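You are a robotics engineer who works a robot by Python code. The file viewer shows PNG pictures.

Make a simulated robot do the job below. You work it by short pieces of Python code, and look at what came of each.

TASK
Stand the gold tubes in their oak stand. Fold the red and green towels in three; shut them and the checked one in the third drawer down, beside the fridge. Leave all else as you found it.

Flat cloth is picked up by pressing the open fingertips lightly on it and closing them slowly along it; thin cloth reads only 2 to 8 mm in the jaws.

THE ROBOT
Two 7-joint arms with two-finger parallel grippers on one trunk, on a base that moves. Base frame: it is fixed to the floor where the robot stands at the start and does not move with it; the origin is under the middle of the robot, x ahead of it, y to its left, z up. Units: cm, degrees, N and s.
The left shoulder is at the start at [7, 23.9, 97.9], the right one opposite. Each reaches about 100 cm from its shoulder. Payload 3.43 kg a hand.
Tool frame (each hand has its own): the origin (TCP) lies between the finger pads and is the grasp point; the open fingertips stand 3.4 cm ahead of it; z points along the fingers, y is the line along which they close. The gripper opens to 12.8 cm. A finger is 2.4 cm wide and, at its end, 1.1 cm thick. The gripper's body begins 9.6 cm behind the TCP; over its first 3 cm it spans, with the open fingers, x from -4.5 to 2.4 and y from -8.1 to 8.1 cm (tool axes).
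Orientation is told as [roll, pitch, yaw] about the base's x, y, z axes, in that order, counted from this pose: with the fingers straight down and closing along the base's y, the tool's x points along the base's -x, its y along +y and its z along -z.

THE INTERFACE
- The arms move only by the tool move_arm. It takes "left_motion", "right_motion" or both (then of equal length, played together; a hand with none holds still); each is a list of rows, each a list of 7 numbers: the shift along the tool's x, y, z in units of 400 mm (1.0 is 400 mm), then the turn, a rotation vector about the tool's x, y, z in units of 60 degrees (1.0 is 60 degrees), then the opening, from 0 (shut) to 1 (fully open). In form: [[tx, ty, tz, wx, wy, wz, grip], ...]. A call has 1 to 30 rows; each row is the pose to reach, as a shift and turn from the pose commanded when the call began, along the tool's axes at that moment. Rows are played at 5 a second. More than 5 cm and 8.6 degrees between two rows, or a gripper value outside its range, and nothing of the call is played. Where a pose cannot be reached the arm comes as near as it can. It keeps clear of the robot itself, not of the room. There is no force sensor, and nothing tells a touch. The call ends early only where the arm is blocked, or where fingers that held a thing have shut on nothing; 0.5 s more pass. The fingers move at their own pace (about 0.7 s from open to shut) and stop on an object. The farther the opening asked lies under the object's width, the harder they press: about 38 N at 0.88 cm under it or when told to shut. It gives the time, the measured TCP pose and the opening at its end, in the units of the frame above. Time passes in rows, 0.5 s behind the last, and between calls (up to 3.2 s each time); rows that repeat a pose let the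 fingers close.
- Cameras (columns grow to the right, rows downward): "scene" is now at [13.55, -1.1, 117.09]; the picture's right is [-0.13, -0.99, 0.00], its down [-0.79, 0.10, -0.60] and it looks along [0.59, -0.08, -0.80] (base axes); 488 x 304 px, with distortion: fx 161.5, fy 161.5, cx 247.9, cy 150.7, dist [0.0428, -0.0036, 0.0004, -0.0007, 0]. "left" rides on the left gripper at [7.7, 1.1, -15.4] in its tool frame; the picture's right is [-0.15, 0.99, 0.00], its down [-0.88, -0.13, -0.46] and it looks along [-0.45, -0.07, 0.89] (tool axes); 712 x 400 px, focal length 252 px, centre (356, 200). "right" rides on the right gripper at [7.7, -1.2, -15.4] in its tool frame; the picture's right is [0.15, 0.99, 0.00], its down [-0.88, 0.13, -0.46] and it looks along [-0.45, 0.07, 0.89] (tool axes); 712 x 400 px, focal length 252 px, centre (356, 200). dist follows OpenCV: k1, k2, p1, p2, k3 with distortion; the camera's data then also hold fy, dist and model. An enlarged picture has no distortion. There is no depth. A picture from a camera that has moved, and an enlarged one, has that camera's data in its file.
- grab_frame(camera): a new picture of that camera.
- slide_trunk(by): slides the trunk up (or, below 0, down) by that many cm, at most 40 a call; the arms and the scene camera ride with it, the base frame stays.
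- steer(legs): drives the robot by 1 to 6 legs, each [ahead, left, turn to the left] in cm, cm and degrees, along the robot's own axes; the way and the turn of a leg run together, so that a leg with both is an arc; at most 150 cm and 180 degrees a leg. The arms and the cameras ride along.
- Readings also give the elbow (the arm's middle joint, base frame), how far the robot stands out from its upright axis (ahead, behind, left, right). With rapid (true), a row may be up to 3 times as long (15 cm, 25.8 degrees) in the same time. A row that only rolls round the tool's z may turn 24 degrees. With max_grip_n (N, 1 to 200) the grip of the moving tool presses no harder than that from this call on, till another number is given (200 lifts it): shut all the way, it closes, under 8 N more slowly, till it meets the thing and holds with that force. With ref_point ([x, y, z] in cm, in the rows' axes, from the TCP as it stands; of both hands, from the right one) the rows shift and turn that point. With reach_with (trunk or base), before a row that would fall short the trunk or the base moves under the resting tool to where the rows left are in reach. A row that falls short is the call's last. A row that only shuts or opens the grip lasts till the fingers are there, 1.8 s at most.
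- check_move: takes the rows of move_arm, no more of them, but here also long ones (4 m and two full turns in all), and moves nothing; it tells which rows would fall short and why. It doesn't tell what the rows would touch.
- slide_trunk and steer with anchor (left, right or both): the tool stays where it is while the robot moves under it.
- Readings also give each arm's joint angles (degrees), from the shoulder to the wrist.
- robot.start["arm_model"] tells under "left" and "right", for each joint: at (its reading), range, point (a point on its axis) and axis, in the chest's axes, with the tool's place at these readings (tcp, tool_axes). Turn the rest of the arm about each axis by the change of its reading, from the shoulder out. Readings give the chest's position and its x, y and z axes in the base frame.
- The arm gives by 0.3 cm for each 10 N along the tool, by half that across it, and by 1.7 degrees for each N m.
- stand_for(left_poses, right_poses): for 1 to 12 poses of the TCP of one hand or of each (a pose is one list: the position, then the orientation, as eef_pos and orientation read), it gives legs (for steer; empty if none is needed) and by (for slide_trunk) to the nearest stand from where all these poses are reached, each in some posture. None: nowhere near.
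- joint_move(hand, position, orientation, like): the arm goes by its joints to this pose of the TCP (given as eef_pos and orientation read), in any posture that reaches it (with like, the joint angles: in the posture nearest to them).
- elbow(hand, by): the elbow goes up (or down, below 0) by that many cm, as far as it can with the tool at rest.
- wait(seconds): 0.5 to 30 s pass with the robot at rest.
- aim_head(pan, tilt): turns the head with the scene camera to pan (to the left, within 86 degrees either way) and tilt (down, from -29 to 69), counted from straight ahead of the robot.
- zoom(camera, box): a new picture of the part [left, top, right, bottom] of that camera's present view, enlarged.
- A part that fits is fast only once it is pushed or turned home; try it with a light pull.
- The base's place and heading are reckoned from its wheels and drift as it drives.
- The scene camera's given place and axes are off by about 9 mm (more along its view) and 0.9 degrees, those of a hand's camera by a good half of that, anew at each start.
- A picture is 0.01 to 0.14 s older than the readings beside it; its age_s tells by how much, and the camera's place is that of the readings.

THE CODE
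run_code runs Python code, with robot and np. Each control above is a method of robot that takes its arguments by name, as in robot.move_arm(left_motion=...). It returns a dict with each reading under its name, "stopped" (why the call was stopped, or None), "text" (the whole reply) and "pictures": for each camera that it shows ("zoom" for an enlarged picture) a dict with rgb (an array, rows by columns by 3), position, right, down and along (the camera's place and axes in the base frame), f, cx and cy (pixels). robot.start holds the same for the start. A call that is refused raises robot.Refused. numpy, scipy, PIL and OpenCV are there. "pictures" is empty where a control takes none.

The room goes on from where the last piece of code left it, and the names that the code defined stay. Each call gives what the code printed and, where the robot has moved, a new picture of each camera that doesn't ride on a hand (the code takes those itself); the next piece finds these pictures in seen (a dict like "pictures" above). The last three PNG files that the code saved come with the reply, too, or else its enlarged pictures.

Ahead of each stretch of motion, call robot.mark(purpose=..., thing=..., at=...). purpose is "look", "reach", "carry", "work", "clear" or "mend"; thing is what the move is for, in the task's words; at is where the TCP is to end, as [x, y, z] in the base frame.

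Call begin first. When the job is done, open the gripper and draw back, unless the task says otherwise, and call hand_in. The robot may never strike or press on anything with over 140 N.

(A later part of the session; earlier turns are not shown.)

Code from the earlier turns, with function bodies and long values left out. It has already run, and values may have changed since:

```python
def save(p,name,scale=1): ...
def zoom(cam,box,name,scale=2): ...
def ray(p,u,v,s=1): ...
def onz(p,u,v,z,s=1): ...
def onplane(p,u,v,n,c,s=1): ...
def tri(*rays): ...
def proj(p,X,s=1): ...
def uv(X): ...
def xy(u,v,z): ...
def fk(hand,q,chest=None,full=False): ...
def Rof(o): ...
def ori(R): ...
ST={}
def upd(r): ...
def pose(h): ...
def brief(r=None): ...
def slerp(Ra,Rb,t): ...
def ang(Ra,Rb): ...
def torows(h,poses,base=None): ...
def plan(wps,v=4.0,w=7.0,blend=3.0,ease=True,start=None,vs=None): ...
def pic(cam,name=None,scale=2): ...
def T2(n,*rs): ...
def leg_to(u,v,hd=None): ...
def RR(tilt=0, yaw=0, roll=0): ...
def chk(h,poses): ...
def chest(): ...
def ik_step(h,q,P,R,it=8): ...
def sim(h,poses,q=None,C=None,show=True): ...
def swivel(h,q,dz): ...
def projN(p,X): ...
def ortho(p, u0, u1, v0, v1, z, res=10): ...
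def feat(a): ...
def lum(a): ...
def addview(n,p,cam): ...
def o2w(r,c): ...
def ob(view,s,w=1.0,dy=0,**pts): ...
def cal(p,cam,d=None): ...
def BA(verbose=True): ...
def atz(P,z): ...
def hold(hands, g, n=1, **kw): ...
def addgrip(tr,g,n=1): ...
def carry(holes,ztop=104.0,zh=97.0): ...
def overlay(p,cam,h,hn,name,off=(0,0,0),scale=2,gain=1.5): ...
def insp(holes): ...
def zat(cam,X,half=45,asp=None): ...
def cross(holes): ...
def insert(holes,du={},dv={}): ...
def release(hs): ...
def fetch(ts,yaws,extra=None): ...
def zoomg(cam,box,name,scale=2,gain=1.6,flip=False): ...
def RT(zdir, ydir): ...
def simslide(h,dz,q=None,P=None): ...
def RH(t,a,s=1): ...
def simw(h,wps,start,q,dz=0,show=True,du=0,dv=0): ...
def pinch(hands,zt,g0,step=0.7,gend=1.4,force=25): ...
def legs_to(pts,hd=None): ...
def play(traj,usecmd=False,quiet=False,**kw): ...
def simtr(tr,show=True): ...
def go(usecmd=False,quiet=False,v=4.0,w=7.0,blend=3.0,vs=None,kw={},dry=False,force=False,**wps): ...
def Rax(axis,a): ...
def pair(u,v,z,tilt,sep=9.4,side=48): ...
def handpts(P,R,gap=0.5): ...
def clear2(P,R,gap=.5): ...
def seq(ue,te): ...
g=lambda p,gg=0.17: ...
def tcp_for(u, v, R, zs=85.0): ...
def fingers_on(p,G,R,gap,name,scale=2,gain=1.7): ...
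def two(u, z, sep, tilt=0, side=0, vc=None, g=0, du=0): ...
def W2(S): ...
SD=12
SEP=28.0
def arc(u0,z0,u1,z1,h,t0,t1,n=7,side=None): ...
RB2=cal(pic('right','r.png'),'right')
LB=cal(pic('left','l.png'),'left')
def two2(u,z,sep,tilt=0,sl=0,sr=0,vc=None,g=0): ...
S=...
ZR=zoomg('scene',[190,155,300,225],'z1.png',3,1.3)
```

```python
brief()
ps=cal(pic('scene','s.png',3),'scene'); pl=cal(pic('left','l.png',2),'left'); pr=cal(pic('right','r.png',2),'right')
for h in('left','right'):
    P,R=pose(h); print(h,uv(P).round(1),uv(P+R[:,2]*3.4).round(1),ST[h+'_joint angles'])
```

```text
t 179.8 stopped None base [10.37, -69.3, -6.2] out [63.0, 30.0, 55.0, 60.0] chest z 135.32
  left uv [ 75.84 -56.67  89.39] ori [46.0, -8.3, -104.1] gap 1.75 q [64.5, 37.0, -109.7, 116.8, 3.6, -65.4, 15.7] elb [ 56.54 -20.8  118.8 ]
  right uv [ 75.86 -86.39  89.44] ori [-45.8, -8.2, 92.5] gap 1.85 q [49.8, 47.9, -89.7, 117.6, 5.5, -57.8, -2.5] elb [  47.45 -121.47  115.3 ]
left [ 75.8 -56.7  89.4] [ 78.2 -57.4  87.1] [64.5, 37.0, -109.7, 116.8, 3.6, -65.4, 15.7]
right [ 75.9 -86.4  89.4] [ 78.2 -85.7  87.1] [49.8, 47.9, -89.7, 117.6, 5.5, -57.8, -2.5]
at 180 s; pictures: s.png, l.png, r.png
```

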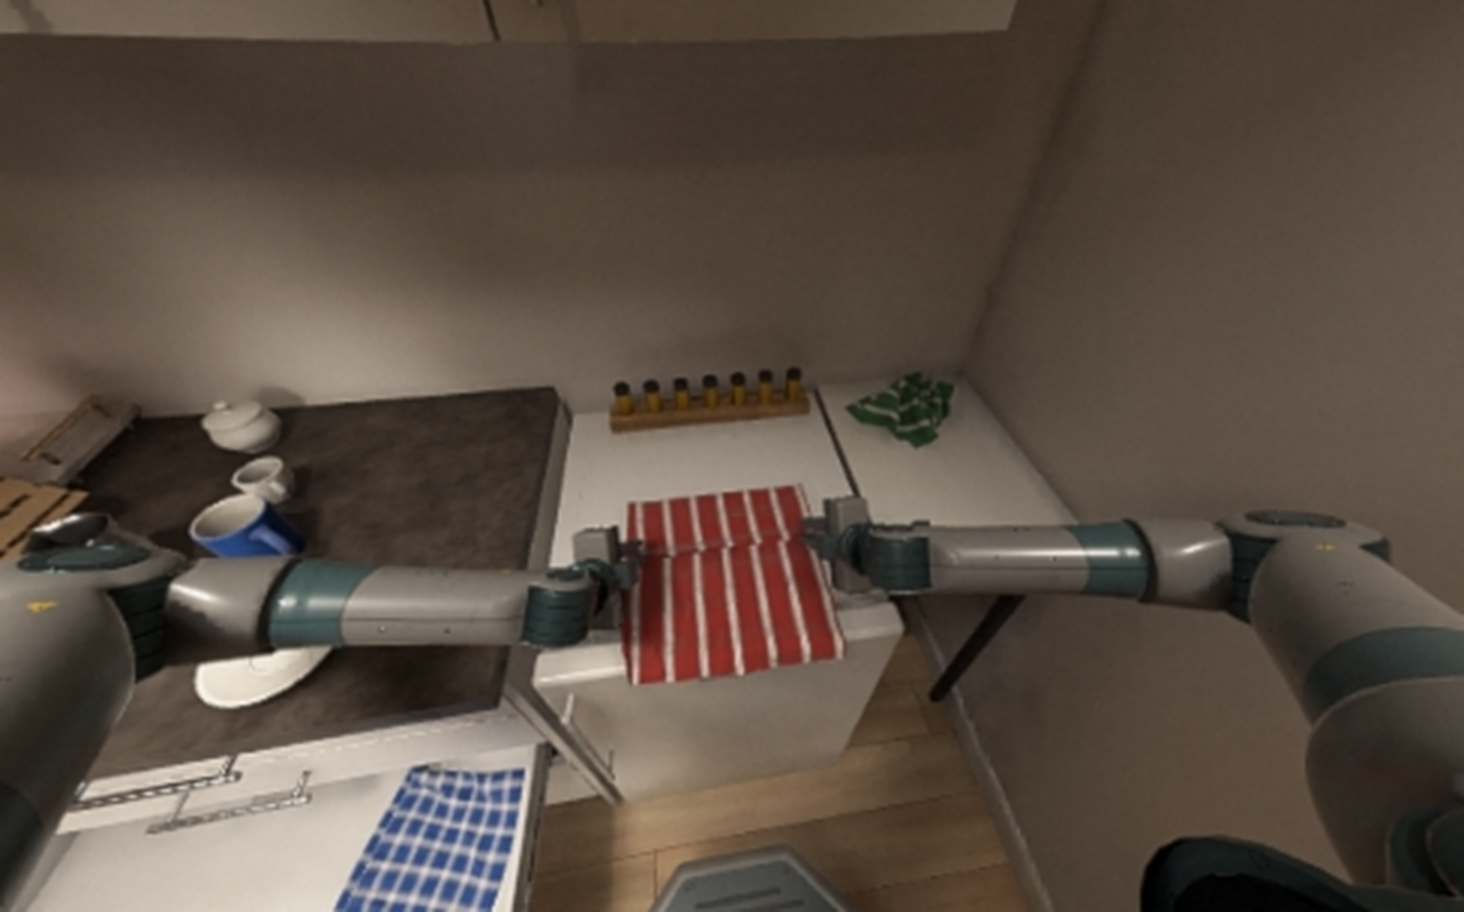

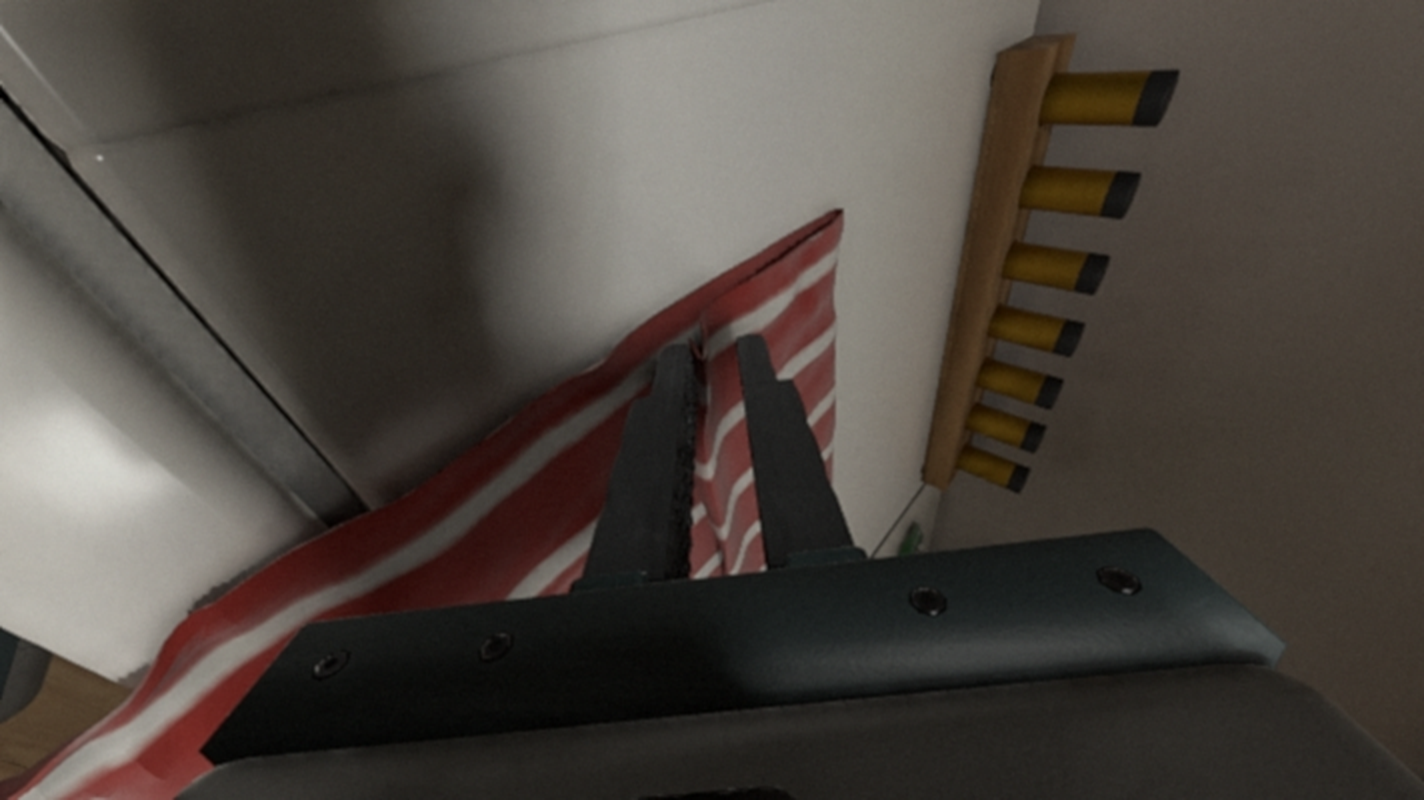

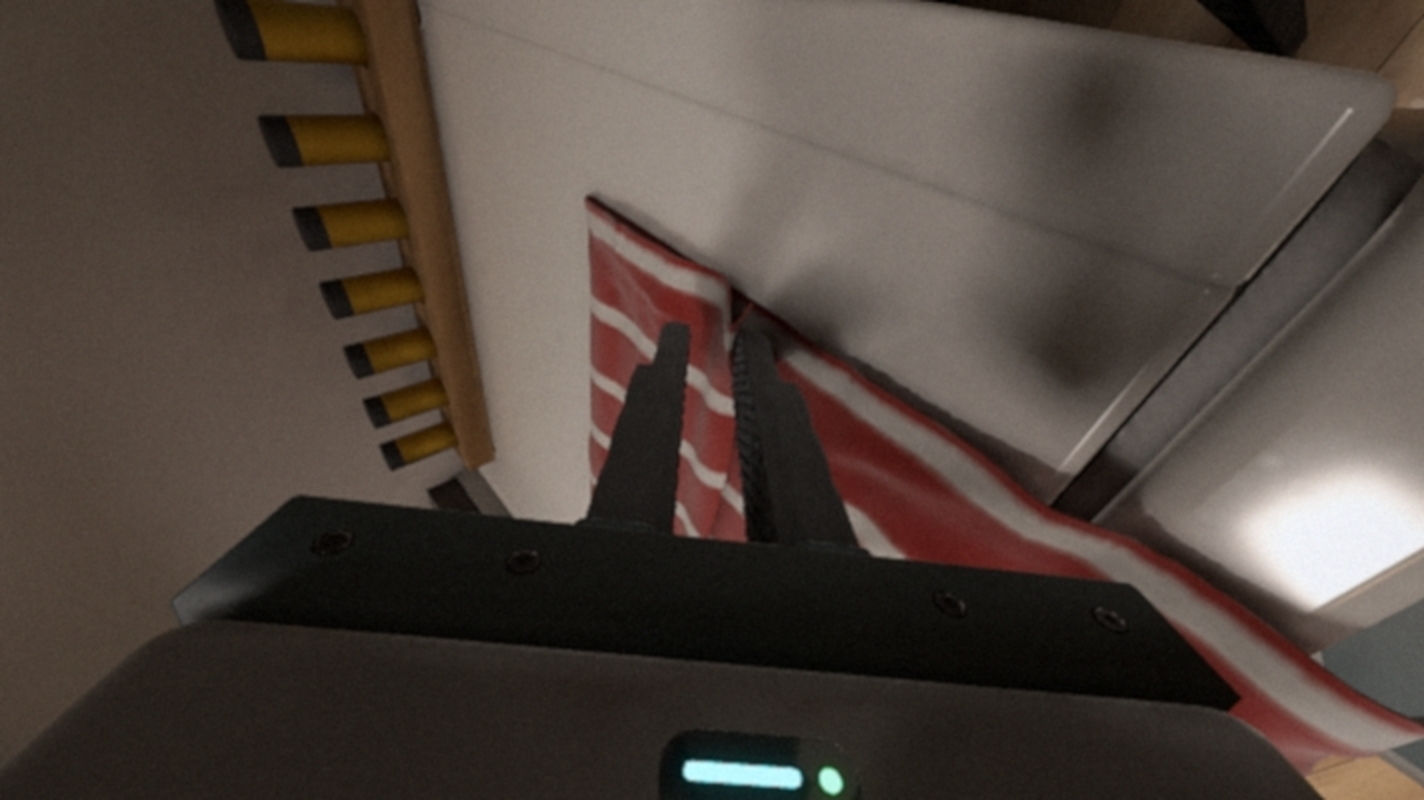

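```python
zr=zoomg('right',[310,110,430,210],'zr.png',2,1.8)
zl=zoomg('left',[290,130,410,230],'zl.png',2,1.8)
zs=zoomg('scene',[195,150,295,235],'zs.png',2,1.4)
```

```text
at 180 s; pictures: zr.png, zl.png, zs.png
```

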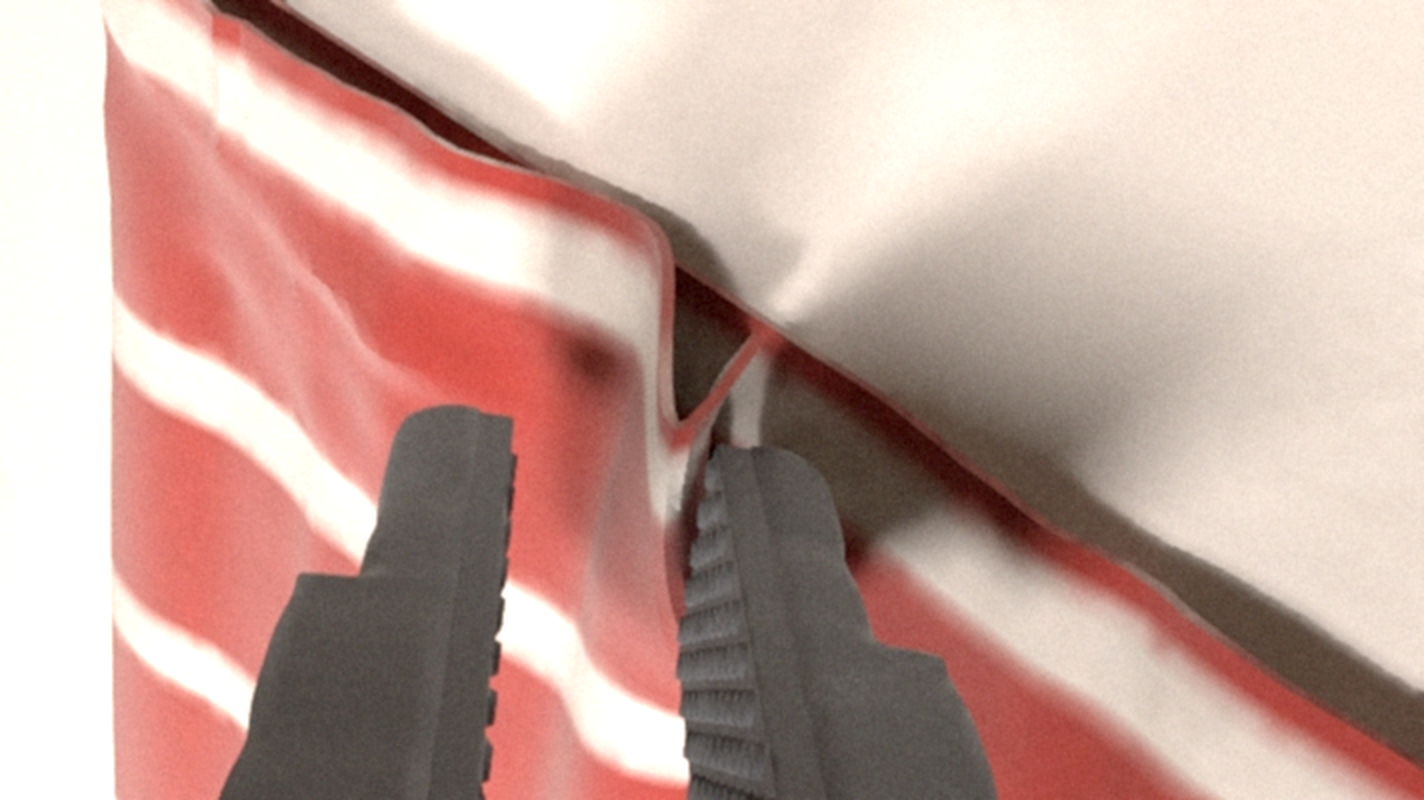

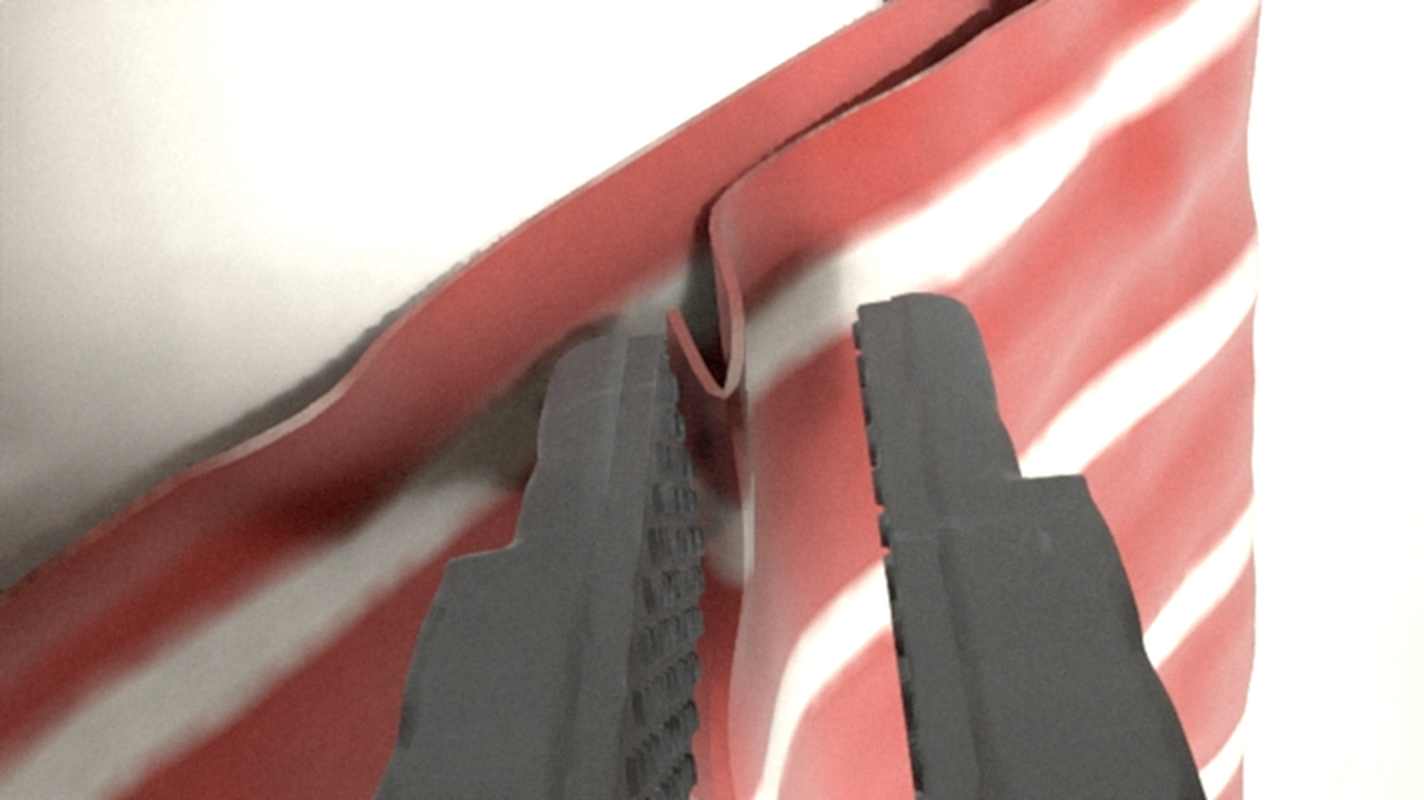

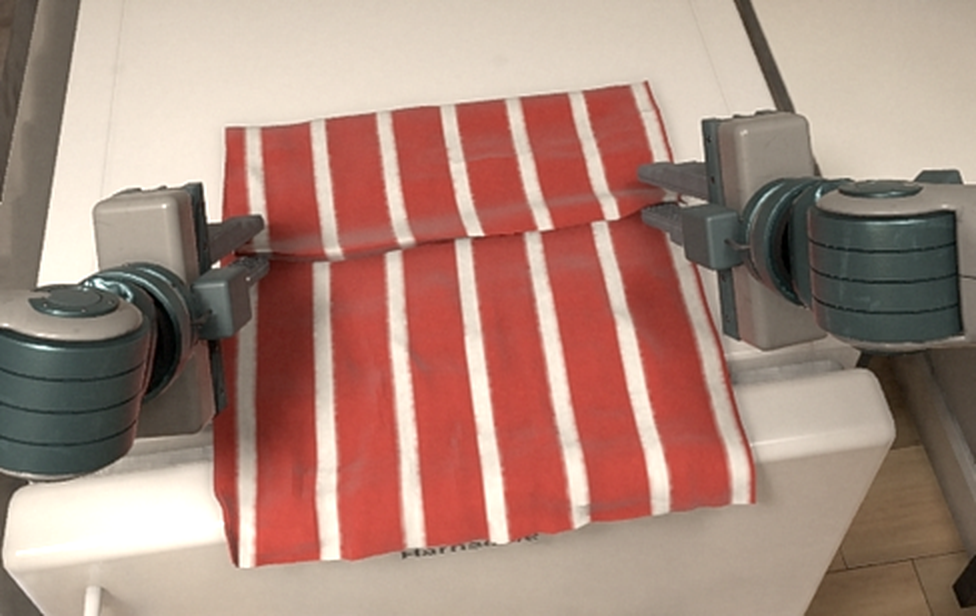

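```python
for x,y in[(228,127),(440,105),(645,82),(322,262),(405,248),(475,237),(542,231),(612,220),(235,567),(500,545),(755,502)]:
    print((x,y),uv(onz(zs,x,y,85.6 if y<400 else 83.4,2)).round(1))
zr=zoomg('right',[320,190,400,280],'zr.png',2,1.8)
zl=zoomg('left',[325,200,405,295],'zl.png',2,1.8)
zs2=zoomg('scene',[212,168,272,196],'zs.png',3,1.4)
```

```text
(228, 127) [ 90.1 -55.6  85.6]
(440, 105) [ 89.8 -71.7  85.6]
(645, 82) [ 89.7 -87.9  85.6]
(322, 262) [ 77.  -62.2  85.6]
(405, 248) [ 77.3 -68.   85.6]
(475, 237) [ 77.5 -72.9  85.6]
(542, 231) [ 77.3 -77.6  85.6]
(612, 220) [ 77.4 -82.7  85.6]
(235, 567) [ 58.4 -56.2  83.4]
(500, 545) [ 57.3 -71.7  83.4]
(755, 502) [ 57.5 -87.4  83.4]
at 180 s; pictures: zr.png, zl.png, zs.png
```

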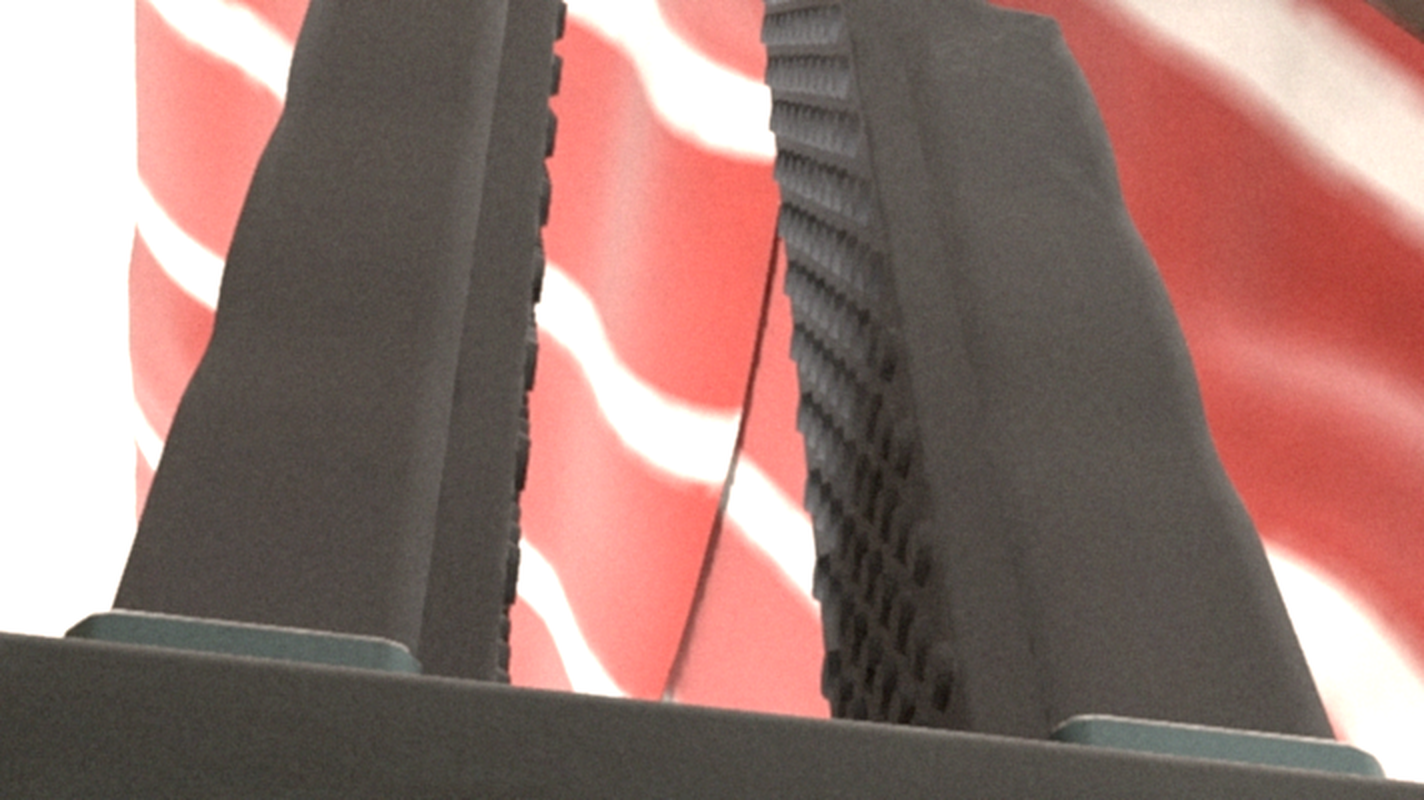

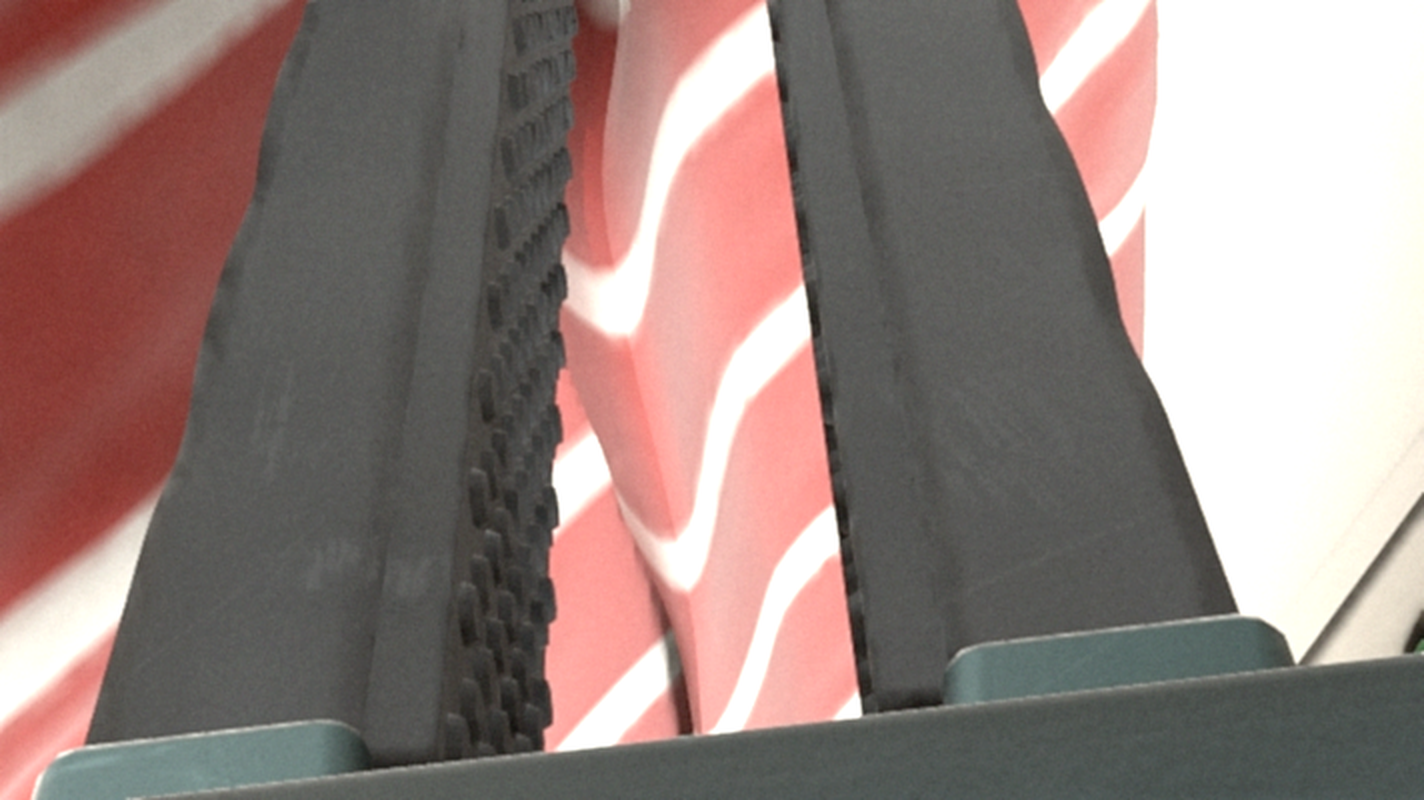

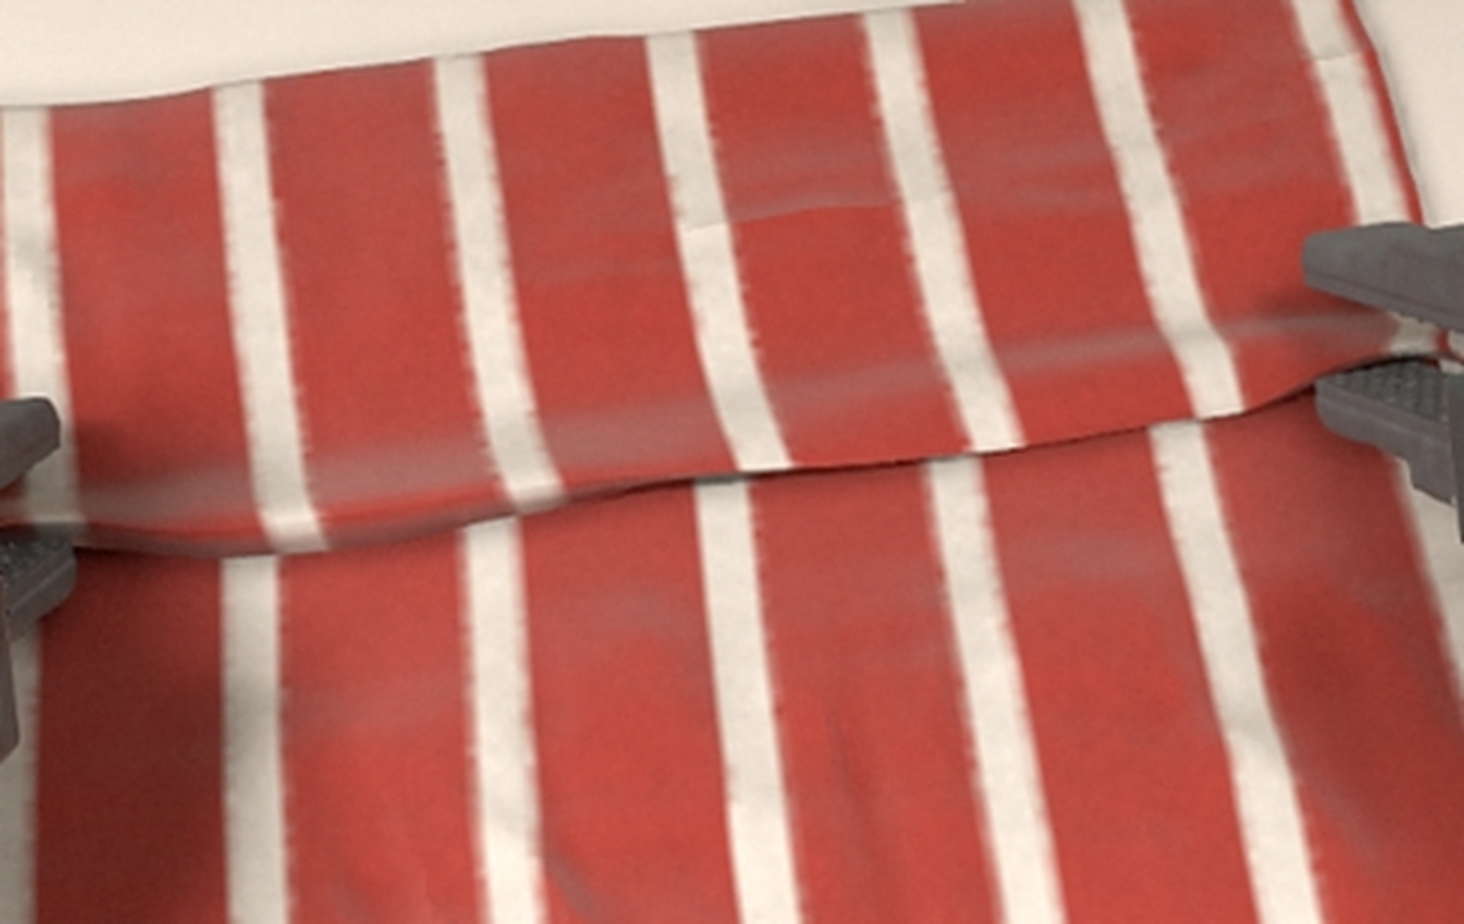

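```python
def seq(TL,sl,sr):
    A=[two2(73.5,87.4,SEP,46,12,12,g=.14),two2(63,88.5,SEP,56,sl,(sr+12)/2,g=.2),two2(55,86.3,SEP,TL-2,sl,sr,g=.26),two2(54.6,83.5,SEP,TL,sl,sr,g=.26)]
    B=[two2(59.3,83.4,SEP,TL,sl,sr,g=.26)]
    C=[two2(60.5,88.5,SEP,TL-14,sl,sr),two2(65,95,SEP,TL-38,sl,(sr+12)/2),two2(72,98.5,SEP,14,12,12),two2(79.5,97,SEP,4,12,12),two2(85,92,SEP,-3,12,12),two2(87.3,87,SEP,-8,12,12)]
    return A,B,C
for TL,sl,sr in[(70,10,0),(66,10,4),(66,12,8),(62,10,6)]:
    A,B,C=seq(TL,sl,sr); print(TL,sl,sr); go(**W2(A+B+C),usecmd=True,dry=True)
```

```text
70 10 0
sim left min [  36.   18. -127.   56.  -52. -104.  -54.] max [ 80.  41. -93. 141.  96. -67.  23.] elb min [ 46. -34. 104.] max [ 64. -19. 129.] err 0.0 
sim right min [  17.   23. -101.   57.  -59.  -93.  -60.] max [ 64.  50. -69. 143.  81. -59.  13.] elb min [  33. -122.  103.] max [  61. -106.  121.] err 0.0 
66 10 4
sim left min [  38.   18. -125.   56.  -48. -103.  -54.] max [ 80.  40. -93. 141.  96. -67.  22.] elb min [ 46. -34. 104.] max [ 64. -19. 129.] err 0.0 
sim right min [  18.   23. -100.   57.  -55.  -88.  -59.] max [ 66.  50. -73. 143.  83. -59.  12.] elb min [  33. -123.  104.] max [  61. -106.  122.] err 0.0 
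66 12 8
sim left min [  37.   18. -125.   56.  -49.  -99.  -54.] max [ 82.  41. -96. 141.  98. -66.  23.] elb min [ 46. -34. 105.] max [ 64. -18. 130.] err 0.0 
sim right min [ 18.  23. -99.  57. -57. -82. -59.] max [ 68.  52. -77. 143.  86. -59.  14.] elb min [  33. -124.  105.] max [  61. -106.  123.] err 0.0 
62 10 6
sim left min [  39.   18. -124.   56.  -43. -102.  -54.] max [ 80.  40. -93. 140.  96. -67.  22.] elb min [ 47. -34. 105.] max [ 64. -19. 129.] err 0.0 
sim right min [ 19.  23. -99.  57. -50. -85. -59.] max [ 67.  51. -75. 142.  84. -59.  11.] elb min [  34. -123.  105.] max [  61. -106.  123.] err 0.0
at 180 s; pictures: none, as the robot has not moved
```

```python
A,B,C=seq(68,10,2)
robot.mark(purpose='reach',thing='red towel, near edge for the second fold',at=[float(x) for x in B[0][1][0]])
go(**W2(A),usecmd=True,vs=[2.5,4,4,2.5])
pl=cal(pic('left','l.png',2),'left'); pr=cal(pic('right','r.png',2),'right')
zs=zoomg('scene',[195,150,295,235],'zs.png',2,1.4)
```

```text
t 183.1 stopped None base [10.37, -69.3, -6.2] out [39.0, 30.0, 54.0, 58.0] chest z 135.38
  left uv [ 51.54 -57.07  84.36] ori [68.7, -3.7, -104.8] gap 3.36 q [27.7, 34.3, -116.1, 121.5, -55.8, -95.4, 16.9] elb [ 40.3  -22.28 101.9 ]
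  right uv [ 51.56 -85.7   84.48] ori [-68.3, -0.3, 85.8] gap 3.34 q [17.0, 42.8, -102.2, 123.3, -59.1, -90.4, 12.7] elb [  32.86 -118.55  103.1 ]
at 183 s; pictures: scene, l.png, r.png, zs.png
```

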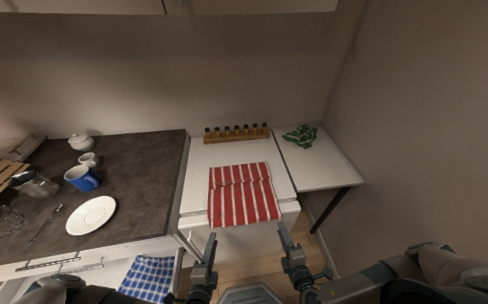

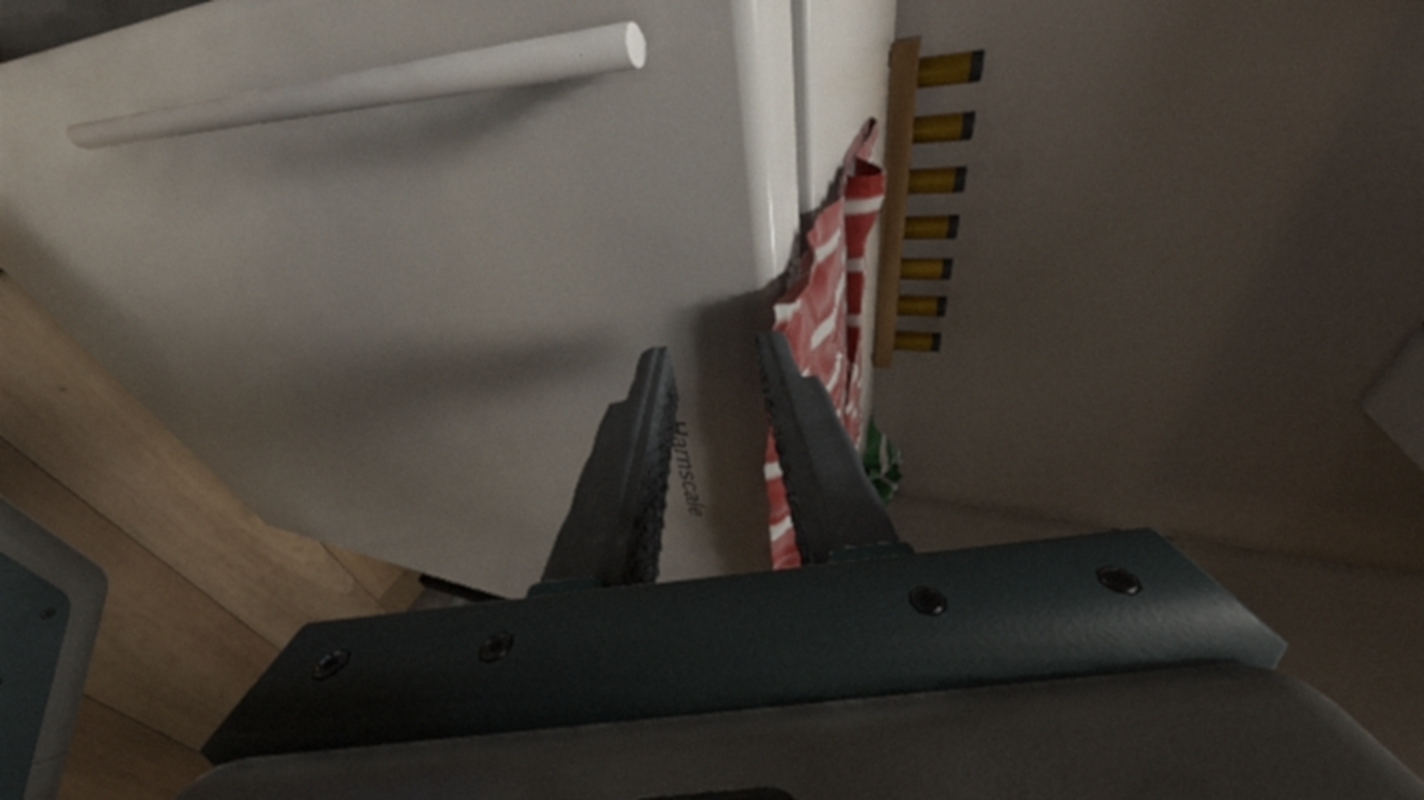

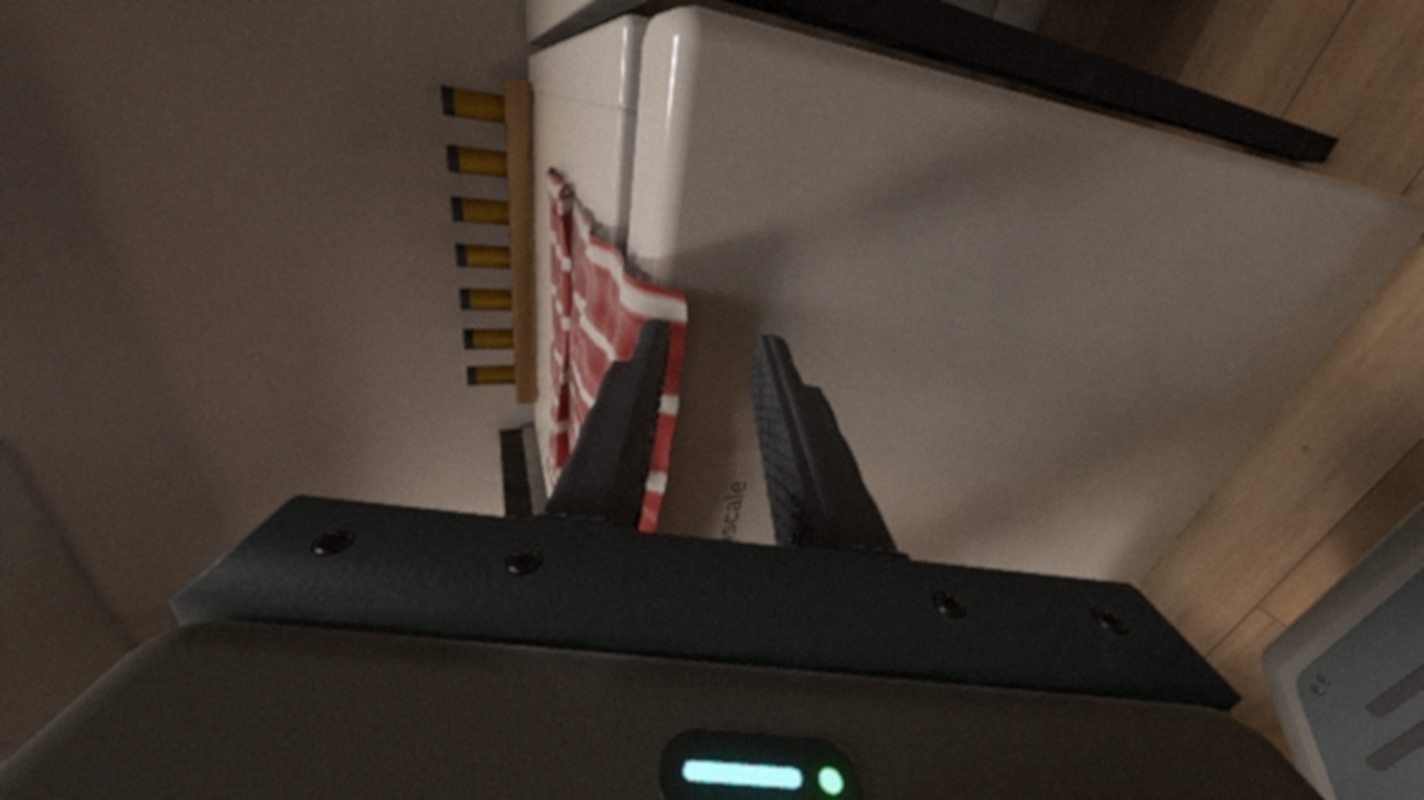

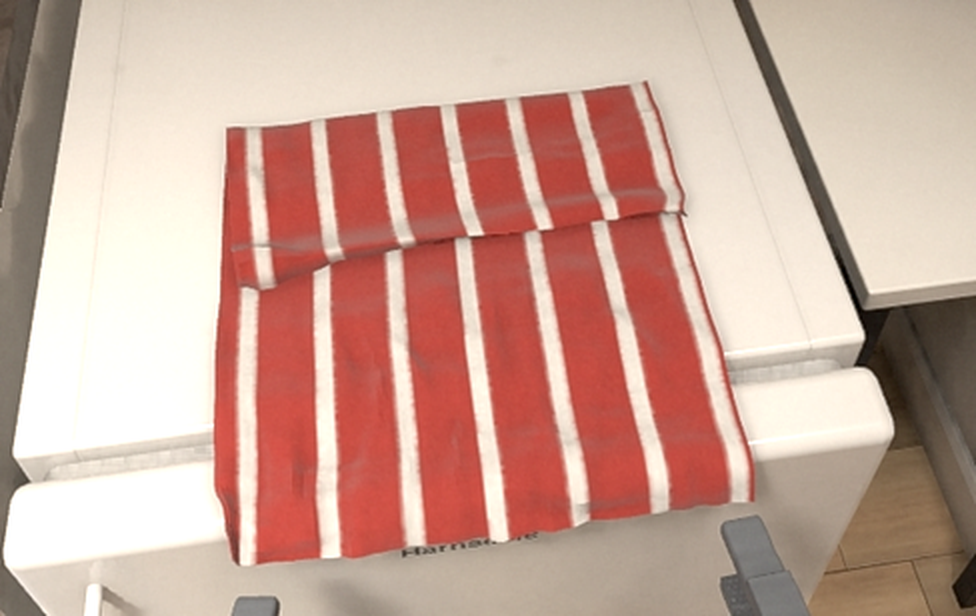

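```python
zl=zoomg('left',[330,50,500,215],'zl.png',2,1.7)
zr=zoomg('right',[240,70,410,235],'zr.png',2,1.7)
print(zl['rgb'].shape,zr['rgb'].shape)
```

```text
(400, 712, 3) (400, 712, 3)
at 183 s; pictures: zl.png, zr.png
```

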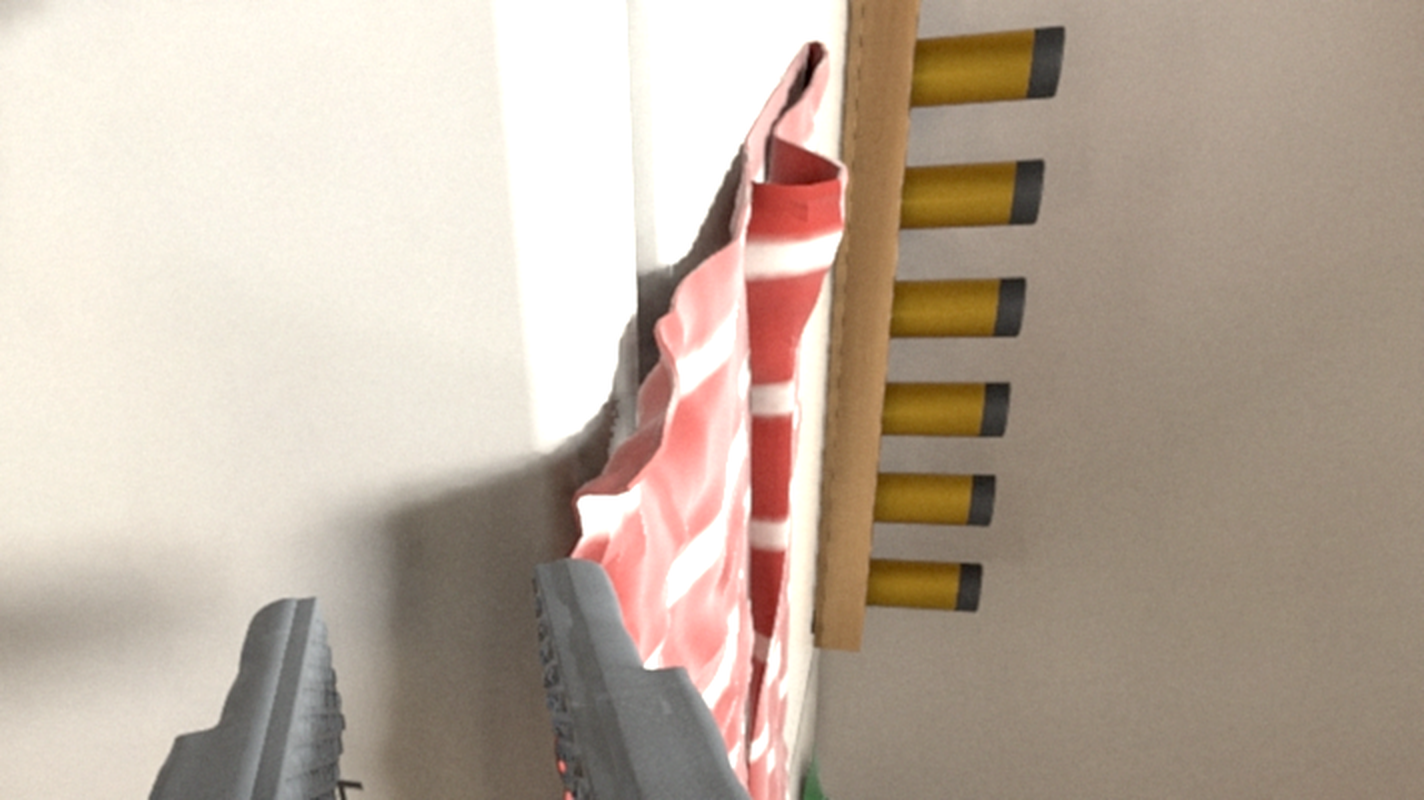

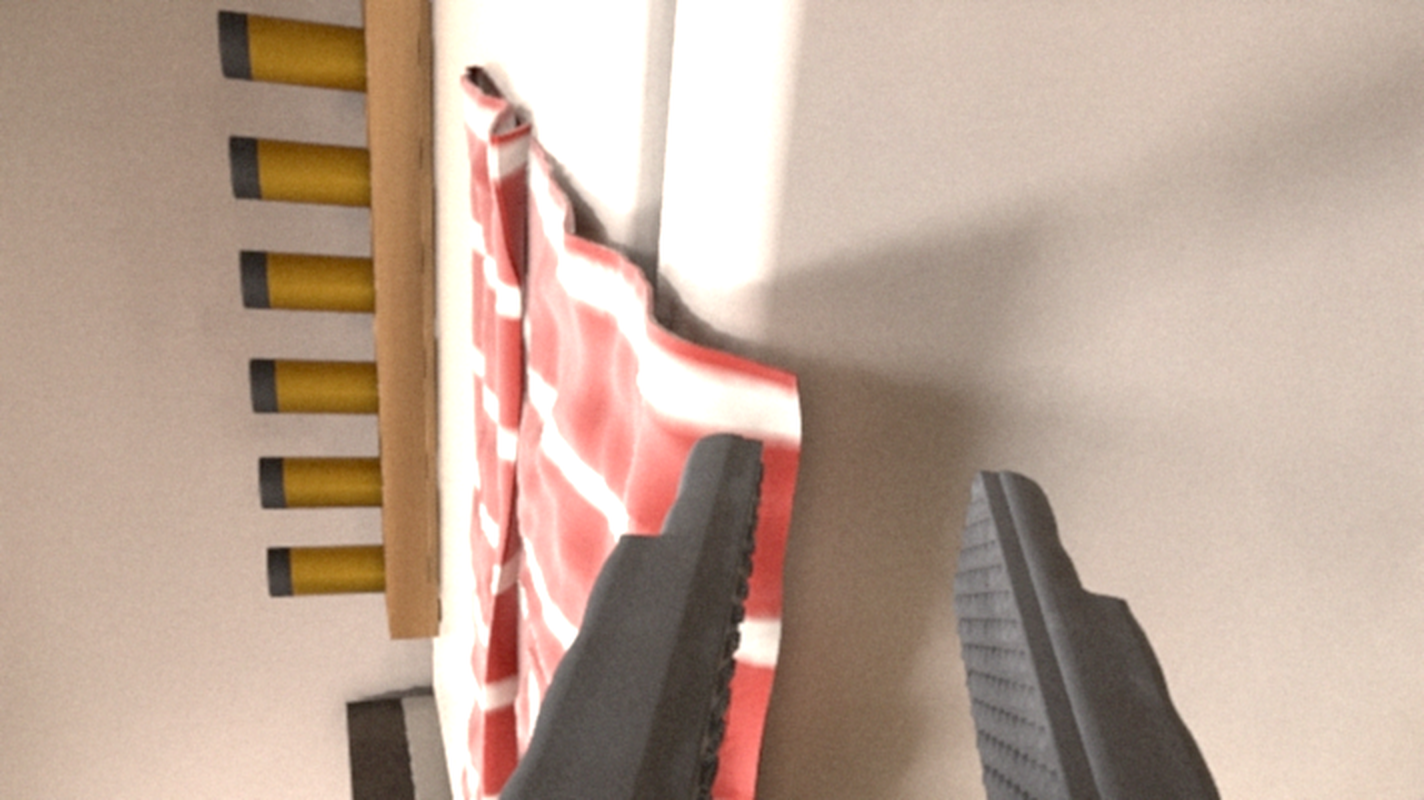

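```python
T2('Rcorner',ray(zr,795,378,2),ray(zs,755,501,2))
T2('R stripe1 inner',ray(zr,800,447,2),ray(zs,731,502,2))
T2('R stripe2',ray(zr,780,643,2),ray(zs,660,511,2))
T2('L stripe1 outer',ray(zl,578,495,2),ray(zs,240,566,2))
T2('L stripe1 inner',ray(zl,582,535,2),ray(zs,252,563,2))
T2('L corner?',ray(zl,630,487,2),ray(zs,233,562,2))
T2('L ridge',ray(zl,843,165,2),ray(zs,232,250,2))
```

```text
Rcorner uv [ 57.28 -87.24  83.74] [0.14, 0.14]
R stripe1 inner uv [ 57.55 -85.86  83.37] [0.16, 0.16]
R stripe2 uv [ 57.75 -81.54  83.14] [0.14, 0.14]
L stripe1 outer uv [ 57.88 -56.56  84.68] [0.11, 0.11]
L stripe1 inner uv [ 57.89 -57.3   84.73] [0.05, 0.05]
L corner? uv [ 57.79 -56.33  85.63] [0.1, 0.1]
L ridge uv [ 77.66 -56.31  87.43] [0.04, 0.04]
at 183 s; pictures: none, as the robot has not moved
```

```python
Gl=two2(59.9,84.6,SEP,68,10,2,g=.26)[0]; Gr=two2(59.5,83.7,SEP,68,10,2,g=.26)[1]
Ml=two2(56.3,84.8,SEP,68,10,2,g=.26)[0]; Mr=two2(56.2,83.8,SEP,68,10,2,g=.26)[1]
tr=go(left=[Ml,Gl],right=[Mr,Gr],usecmd=True,v=1.6,dry=True)
play(addgrip(tr,0.0,2),usecmd=True,max_grip_n=25)
zl=zoomg('left',[300,100,470,230],'zl.png',2,1.7)
zr=zoomg('right',[270,100,440,230],'zr.png',2,1.7)
```

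```text
sim left min [  29.   35. -116.  122.  -54.  -95.   16.] max [  33.   36. -113.  124.  -49.  -91.   17.] elb min [ 41. -22. 103.] max [ 43. -21. 104.] err 0.0 
sim right min [  18.   43. -102.  122.  -58.  -90.   13.] max [  22.   43. -100.  124.  -53.  -87.   13.] elb min [  33. -119.  103.] max [  36. -119.  104.] err 0.0 
t 187.1 stopped None base [10.37, -69.29, -6.2] out [43.0, 30.0, 54.0, 58.0] chest z 135.41
  left uv [ 56.56 -57.04  86.02] ori [70.0, -3.2, -105.0] gap 0.22 q [32.4, 35.2, -113.0, 121.8, -51.1, -91.8, 16.1] elb [ 42.96 -21.7  103.7 ]
  right uv [ 56.47 -85.64  85.76] ori [-70.9, -0.4, 85.6] gap 0.22 q [20.5, 42.7, -98.5, 122.0, -56.0, -87.0, 12.5] elb [  34.97 -118.53  103.7 ]
at 187 s; pictures: scene, zl.png, zr.png
```

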